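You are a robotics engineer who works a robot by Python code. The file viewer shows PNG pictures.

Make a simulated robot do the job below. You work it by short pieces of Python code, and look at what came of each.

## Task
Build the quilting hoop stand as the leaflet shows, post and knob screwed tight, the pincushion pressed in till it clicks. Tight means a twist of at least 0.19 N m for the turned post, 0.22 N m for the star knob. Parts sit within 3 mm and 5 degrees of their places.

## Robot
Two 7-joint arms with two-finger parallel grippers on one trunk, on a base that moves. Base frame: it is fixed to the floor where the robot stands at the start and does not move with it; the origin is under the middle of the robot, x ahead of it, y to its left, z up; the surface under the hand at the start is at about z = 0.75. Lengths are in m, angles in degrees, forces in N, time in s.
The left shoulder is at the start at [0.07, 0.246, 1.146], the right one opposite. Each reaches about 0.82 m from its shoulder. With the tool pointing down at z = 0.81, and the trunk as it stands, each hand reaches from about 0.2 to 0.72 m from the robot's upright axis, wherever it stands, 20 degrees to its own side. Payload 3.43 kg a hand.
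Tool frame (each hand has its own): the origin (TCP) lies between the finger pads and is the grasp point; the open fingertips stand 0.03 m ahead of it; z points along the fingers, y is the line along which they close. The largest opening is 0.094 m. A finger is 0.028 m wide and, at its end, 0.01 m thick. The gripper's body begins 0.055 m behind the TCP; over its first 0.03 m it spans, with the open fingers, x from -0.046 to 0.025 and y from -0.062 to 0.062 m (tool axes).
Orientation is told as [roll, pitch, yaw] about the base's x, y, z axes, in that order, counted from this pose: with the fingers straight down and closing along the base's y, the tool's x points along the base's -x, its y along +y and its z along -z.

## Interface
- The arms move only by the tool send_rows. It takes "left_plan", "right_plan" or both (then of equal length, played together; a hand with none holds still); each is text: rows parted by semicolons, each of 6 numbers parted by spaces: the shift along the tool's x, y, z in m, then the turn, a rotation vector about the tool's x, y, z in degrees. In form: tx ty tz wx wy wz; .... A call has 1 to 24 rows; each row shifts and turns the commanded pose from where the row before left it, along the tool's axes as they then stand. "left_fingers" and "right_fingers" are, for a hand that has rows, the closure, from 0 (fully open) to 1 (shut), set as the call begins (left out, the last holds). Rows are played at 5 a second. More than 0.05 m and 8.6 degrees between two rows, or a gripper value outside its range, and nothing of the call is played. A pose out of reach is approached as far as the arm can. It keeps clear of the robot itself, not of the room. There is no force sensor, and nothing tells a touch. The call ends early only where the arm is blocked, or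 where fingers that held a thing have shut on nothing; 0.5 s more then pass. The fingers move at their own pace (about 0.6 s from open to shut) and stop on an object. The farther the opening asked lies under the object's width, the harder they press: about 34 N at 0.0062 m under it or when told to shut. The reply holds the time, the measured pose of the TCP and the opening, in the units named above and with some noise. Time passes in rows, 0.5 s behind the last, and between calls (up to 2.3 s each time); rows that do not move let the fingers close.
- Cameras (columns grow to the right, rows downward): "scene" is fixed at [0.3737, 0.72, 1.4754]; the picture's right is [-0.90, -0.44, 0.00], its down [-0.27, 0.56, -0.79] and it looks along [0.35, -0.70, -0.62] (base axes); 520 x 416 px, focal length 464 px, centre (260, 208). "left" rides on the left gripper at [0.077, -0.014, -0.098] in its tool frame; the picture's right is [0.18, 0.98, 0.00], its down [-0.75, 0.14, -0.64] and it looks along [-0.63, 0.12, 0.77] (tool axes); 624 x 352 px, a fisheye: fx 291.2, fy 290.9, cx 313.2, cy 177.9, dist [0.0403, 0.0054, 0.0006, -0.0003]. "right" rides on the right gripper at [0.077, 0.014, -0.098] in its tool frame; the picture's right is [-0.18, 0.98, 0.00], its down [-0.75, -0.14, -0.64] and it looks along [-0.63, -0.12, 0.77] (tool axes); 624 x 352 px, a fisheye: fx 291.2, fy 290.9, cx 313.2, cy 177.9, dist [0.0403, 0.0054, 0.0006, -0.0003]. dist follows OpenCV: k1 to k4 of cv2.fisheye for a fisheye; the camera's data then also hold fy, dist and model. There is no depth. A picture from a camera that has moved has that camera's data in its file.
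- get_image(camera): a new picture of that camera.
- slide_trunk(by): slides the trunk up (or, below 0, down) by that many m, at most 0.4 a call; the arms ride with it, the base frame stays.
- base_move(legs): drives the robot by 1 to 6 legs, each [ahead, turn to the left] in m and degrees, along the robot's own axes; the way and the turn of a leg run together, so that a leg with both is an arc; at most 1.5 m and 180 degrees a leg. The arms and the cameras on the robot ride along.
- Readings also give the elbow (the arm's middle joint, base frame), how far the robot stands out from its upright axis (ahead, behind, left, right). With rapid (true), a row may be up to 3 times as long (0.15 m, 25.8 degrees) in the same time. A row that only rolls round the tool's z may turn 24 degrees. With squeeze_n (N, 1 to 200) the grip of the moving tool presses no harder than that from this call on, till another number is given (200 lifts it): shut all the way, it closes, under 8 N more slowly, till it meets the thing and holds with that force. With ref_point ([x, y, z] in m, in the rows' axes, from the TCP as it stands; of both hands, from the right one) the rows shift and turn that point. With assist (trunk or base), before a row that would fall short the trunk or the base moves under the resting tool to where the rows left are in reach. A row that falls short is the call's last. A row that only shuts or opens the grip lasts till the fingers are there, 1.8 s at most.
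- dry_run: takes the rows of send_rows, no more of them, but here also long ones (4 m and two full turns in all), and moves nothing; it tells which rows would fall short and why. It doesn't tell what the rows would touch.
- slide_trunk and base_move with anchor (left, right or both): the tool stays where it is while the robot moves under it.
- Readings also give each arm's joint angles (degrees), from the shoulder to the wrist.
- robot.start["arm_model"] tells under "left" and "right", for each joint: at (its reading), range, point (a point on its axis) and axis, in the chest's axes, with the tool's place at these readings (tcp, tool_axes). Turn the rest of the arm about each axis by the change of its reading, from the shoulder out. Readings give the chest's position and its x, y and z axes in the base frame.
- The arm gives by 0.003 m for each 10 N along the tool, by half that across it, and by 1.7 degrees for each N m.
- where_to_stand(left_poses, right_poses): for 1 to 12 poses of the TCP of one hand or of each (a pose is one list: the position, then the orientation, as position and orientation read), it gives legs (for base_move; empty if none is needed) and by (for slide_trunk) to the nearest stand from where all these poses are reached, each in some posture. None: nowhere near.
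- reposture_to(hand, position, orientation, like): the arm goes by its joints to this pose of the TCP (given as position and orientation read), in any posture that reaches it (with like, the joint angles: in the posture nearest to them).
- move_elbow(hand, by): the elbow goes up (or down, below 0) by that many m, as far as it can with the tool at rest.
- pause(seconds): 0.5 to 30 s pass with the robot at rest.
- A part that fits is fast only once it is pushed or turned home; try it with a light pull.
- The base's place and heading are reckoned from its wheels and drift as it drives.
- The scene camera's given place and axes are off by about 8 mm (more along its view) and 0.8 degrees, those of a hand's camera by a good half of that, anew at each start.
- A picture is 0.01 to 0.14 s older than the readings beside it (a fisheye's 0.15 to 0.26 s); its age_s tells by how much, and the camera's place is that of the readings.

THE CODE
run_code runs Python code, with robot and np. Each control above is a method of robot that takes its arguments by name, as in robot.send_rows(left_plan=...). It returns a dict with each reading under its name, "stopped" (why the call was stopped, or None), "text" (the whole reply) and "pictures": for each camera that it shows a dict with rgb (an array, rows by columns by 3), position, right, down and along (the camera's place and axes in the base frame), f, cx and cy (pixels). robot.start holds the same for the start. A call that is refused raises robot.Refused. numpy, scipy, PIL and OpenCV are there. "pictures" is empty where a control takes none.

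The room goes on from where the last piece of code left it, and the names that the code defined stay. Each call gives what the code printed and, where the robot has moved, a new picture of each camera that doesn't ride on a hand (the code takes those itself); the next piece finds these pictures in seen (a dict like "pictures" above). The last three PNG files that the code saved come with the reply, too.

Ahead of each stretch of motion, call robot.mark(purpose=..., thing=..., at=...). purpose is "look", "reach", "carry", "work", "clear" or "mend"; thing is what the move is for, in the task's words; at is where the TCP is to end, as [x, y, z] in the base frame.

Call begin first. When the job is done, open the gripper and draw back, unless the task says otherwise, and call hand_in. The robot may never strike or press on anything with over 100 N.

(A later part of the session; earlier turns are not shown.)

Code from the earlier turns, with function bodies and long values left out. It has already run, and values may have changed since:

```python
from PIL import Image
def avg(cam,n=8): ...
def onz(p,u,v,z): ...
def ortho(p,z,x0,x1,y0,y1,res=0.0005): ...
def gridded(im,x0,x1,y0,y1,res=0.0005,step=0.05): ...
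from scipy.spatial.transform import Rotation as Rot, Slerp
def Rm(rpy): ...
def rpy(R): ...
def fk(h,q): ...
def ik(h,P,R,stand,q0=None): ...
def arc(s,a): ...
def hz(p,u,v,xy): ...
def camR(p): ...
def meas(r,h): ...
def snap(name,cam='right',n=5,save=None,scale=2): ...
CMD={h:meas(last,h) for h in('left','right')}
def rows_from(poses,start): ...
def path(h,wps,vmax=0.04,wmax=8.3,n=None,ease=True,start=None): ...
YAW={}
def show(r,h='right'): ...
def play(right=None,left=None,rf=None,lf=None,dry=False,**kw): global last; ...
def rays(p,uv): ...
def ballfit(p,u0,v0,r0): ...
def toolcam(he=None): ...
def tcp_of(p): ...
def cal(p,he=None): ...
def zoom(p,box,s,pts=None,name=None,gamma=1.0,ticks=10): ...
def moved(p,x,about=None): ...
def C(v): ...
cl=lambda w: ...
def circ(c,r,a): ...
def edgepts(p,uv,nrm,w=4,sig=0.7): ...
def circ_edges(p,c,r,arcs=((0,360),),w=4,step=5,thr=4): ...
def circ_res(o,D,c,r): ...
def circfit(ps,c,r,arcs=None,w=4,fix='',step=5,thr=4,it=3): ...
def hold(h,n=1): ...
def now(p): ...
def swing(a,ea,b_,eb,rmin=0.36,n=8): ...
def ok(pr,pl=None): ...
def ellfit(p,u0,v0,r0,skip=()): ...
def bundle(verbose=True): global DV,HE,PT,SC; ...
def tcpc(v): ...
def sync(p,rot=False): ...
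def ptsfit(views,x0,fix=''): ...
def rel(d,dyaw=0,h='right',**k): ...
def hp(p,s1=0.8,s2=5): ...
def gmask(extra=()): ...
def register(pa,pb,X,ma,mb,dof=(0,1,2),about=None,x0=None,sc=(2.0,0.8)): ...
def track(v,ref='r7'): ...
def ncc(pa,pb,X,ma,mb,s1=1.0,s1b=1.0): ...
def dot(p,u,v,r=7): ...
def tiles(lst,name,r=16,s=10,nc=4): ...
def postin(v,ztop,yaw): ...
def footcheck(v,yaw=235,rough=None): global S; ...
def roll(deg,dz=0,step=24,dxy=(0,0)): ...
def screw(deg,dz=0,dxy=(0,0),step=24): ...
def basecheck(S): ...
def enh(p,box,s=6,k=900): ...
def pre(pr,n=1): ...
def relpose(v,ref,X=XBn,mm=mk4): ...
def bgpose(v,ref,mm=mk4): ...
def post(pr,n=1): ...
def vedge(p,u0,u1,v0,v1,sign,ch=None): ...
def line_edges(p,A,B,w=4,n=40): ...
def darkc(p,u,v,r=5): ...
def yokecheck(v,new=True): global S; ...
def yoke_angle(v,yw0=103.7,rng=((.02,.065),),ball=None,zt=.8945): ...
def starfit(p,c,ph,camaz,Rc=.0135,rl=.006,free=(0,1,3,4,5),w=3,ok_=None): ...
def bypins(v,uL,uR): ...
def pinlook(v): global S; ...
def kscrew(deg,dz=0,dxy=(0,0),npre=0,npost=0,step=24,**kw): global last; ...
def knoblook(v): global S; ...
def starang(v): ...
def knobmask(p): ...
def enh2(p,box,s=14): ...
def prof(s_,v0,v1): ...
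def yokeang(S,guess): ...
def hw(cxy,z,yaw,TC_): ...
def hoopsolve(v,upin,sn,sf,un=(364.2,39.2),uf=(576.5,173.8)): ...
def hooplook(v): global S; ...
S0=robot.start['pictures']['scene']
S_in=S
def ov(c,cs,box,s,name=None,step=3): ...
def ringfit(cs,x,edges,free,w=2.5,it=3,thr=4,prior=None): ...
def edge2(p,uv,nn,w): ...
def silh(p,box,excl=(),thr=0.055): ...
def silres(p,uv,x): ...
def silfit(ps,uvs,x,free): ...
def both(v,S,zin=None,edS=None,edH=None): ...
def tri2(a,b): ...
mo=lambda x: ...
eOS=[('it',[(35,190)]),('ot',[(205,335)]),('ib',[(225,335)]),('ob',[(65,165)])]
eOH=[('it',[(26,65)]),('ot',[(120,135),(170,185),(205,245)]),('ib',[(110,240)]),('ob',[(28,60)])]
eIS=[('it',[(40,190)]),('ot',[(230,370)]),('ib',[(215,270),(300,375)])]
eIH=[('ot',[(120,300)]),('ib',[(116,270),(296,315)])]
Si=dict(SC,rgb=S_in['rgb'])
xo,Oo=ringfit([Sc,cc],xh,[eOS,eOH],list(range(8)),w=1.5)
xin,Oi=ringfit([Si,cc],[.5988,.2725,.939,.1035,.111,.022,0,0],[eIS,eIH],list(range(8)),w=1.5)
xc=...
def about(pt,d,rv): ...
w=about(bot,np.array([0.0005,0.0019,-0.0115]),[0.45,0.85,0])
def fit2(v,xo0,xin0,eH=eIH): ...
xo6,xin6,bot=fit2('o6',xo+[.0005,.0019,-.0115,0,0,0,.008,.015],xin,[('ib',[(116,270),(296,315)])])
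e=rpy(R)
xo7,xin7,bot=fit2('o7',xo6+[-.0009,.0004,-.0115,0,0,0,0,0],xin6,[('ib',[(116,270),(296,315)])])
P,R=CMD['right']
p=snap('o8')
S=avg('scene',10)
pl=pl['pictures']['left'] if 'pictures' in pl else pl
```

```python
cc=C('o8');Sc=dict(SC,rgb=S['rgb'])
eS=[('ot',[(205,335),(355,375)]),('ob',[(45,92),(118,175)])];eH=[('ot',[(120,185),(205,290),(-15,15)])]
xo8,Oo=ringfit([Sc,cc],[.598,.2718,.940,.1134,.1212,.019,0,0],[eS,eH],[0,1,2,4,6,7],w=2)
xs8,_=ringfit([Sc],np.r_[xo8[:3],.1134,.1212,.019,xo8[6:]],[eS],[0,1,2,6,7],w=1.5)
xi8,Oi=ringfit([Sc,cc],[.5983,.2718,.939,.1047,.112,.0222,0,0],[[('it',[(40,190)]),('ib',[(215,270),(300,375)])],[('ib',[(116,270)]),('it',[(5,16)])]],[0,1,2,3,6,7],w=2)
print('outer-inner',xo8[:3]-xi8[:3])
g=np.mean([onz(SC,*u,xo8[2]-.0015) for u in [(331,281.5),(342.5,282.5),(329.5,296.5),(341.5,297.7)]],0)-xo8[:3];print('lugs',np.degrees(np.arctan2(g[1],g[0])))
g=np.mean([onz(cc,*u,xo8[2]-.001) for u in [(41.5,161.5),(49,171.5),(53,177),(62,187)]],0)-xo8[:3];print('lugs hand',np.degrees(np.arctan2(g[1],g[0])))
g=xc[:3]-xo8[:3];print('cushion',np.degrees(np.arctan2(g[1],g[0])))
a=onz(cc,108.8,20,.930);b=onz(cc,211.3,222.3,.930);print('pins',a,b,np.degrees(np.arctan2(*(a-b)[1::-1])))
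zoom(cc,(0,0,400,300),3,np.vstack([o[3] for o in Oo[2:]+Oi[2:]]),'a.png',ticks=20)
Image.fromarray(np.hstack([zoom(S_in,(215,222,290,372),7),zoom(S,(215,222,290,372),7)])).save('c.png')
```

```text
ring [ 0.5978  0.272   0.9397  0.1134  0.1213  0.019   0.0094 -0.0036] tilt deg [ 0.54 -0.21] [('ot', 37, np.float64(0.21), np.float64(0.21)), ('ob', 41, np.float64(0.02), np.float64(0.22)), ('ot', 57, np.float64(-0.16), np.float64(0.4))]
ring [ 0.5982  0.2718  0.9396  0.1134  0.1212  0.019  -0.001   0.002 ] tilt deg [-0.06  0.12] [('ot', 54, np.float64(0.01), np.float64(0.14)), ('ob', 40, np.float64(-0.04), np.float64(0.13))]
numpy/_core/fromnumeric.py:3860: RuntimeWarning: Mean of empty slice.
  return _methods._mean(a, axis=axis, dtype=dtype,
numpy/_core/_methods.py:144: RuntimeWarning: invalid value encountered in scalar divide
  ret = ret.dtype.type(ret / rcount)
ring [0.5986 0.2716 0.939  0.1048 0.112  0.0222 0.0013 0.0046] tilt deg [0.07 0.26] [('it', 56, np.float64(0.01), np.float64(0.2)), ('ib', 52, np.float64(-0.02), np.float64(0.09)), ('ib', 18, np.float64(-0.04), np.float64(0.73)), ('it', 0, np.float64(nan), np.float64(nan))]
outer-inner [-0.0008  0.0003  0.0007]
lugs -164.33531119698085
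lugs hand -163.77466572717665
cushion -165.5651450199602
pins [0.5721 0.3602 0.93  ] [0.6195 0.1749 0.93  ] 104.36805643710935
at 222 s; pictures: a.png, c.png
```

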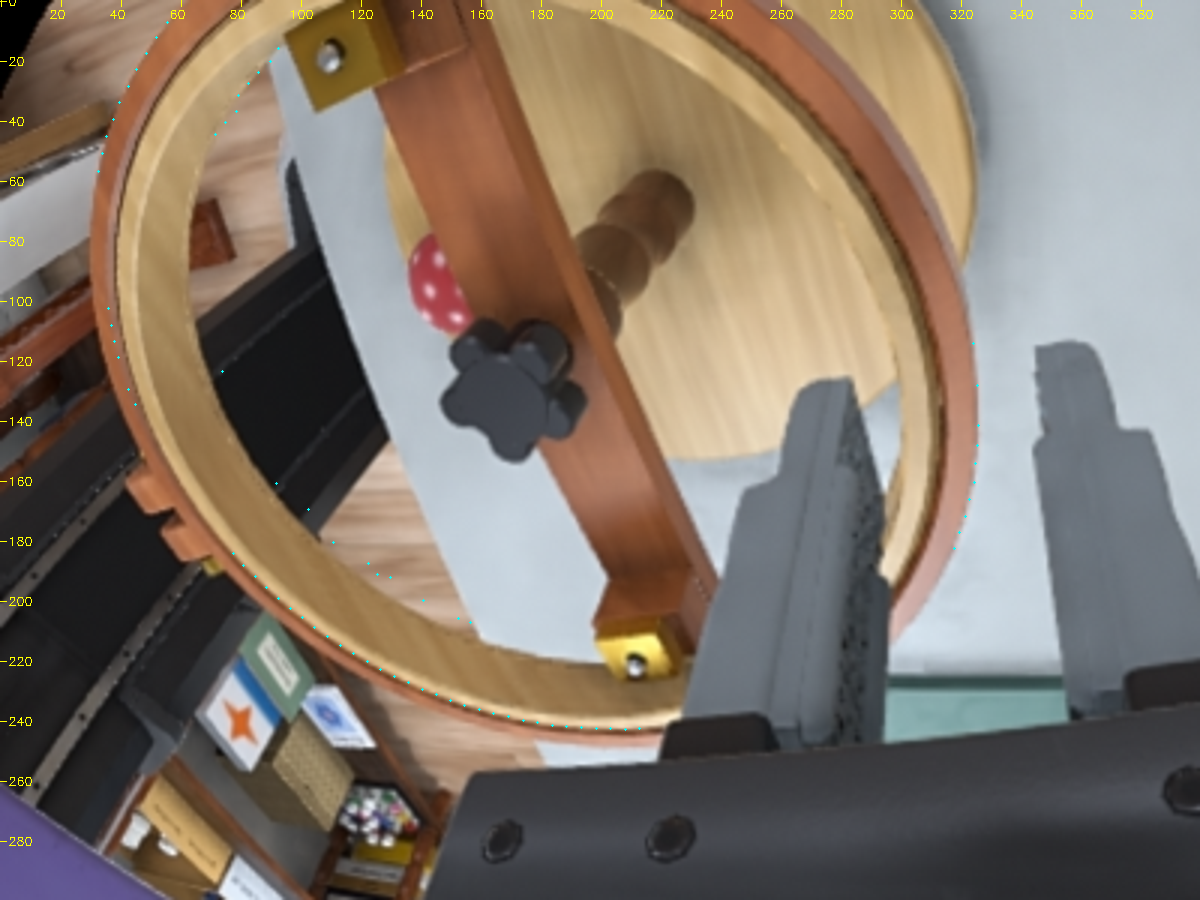

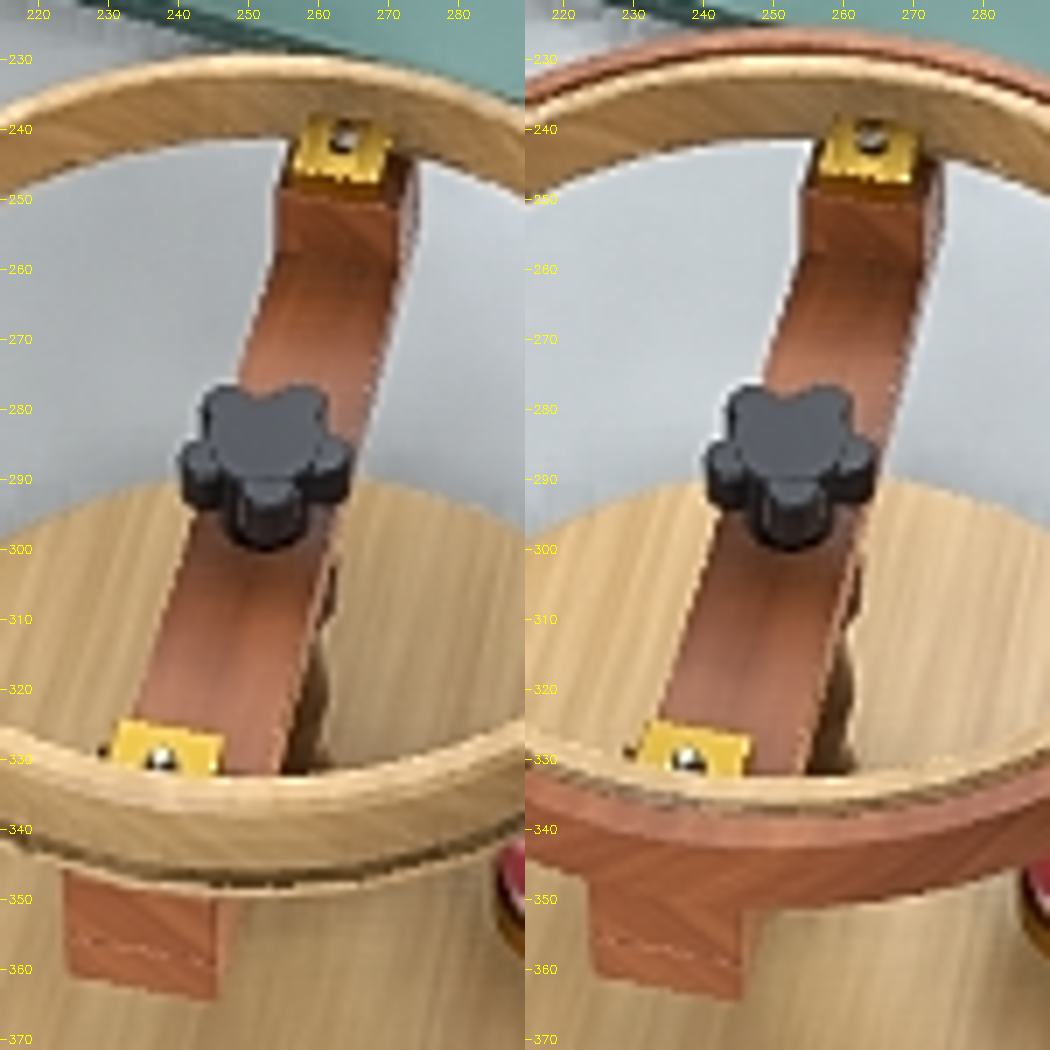

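```python
p=snap('o9');now(p);cc=C('o9')
xo9,Oo=ringfit([cc],[.598,.2718,.940,.1134,.1212,.019,0,0],[eH],[0,1,2,6,7],w=2)
zoom(cc,(0,0,400,300),3,np.vstack([o[3] for o in Oo]),'a.png',ticks=20)
E_=np.array([0.67,0.10,1.08])
robot.mark(purpose='clear',thing='quilting hoop stand',at=list(E_))
pr=path('right',[(CMD['right'][0]+[0,-0.02,0.05],(0,0,-70)),(E_,(0,0,-45))])
if ok(pr):
    play(post(pr,1),rf=0.0);S=avg('scene',10);basecheck(S)
    Image.fromarray(np.hstack([S0['rgb'],S['rgb']])).resize((1560,624),Image.BICUBIC).save('b.png');zoom(S,(160,210,350,416),5,name='c.png')
```

```text
tcp by cam [0.7109 0.2997 1.0066] [ -0.01   0.05 -75.86] dev mm [ 1.  -2.7  1. ] dev deg [ 0.05  0.02 -0.06]
ring [ 0.5971  0.2697  0.9415  0.1134  0.1212  0.019   0.0332 -0.0145] tilt deg [ 1.9  -0.83] [('ot', 58, np.float64(-0.04), np.float64(0.25))]
7 every row is in reach
t 224.5 right pos [0.6715 0.0991 1.0801] ori [-0.2, 0.1, -45.0] open 0.0936 q [169.6, 34.7, 14.1, 115.5, -16.6, -80.0, 132.6] | cmd [0.67 0.1  1.08] [  0.   0. -45.] err mm [ 1.5 -0.9  0.1] stopped None
cushion dots [302.92 338.5  296.63 343.72 294.7  335.76]
at 224 s; pictures: scene, a.png, b.png, c.png
```

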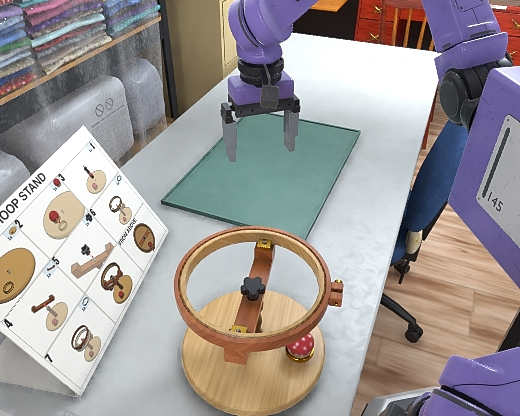

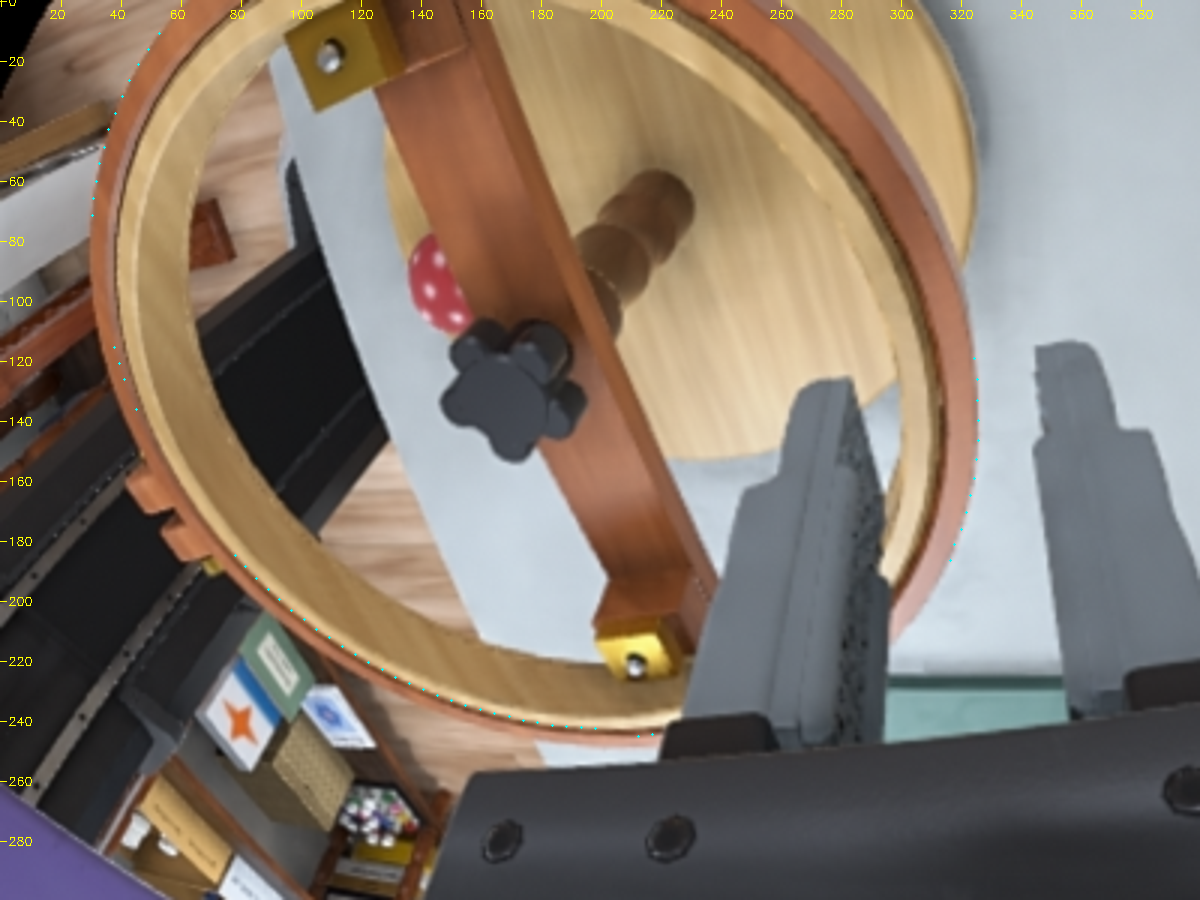

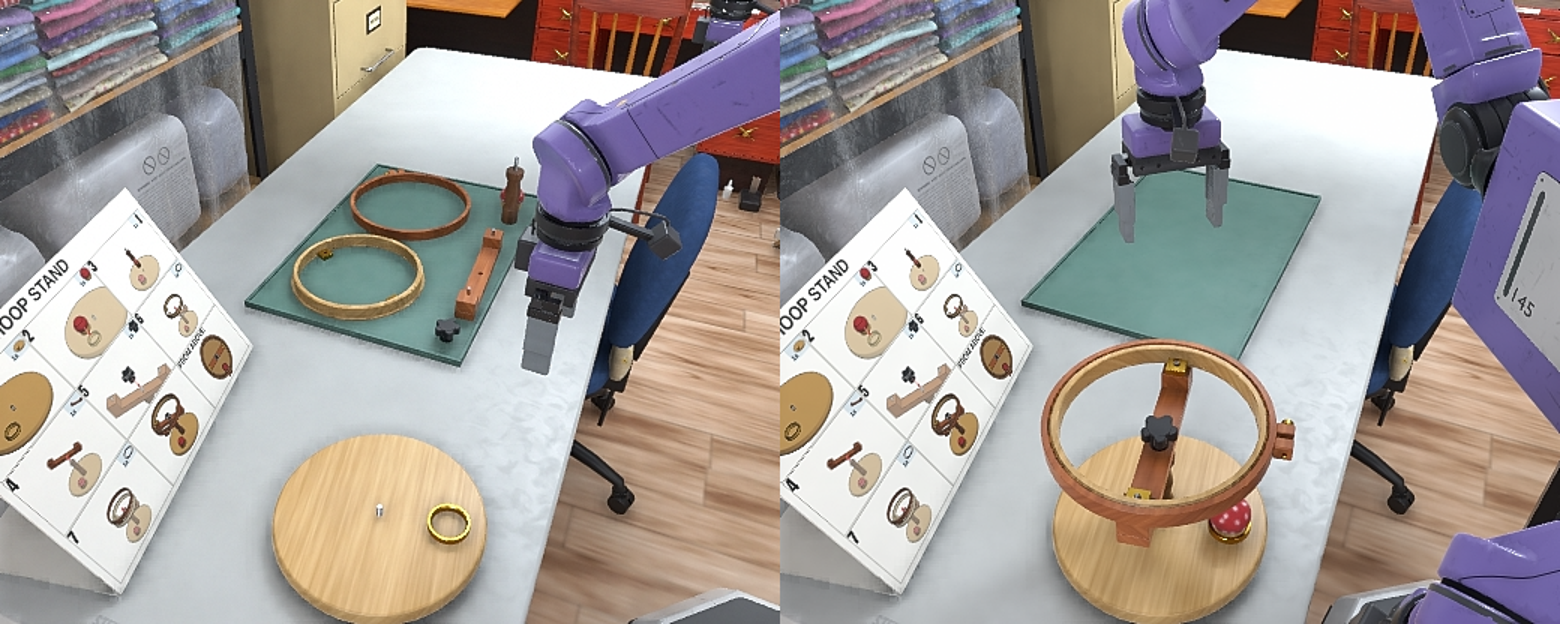

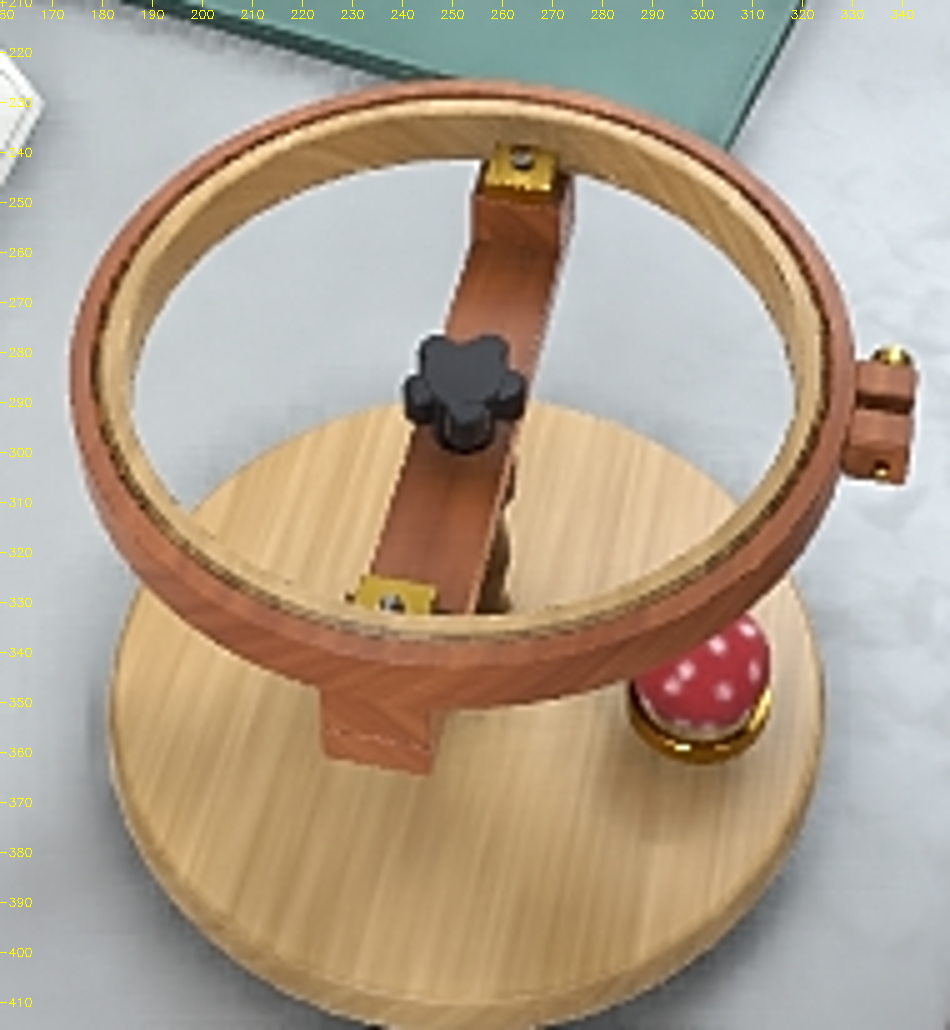

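Request:
hand_in()

```text
Handed in.
```

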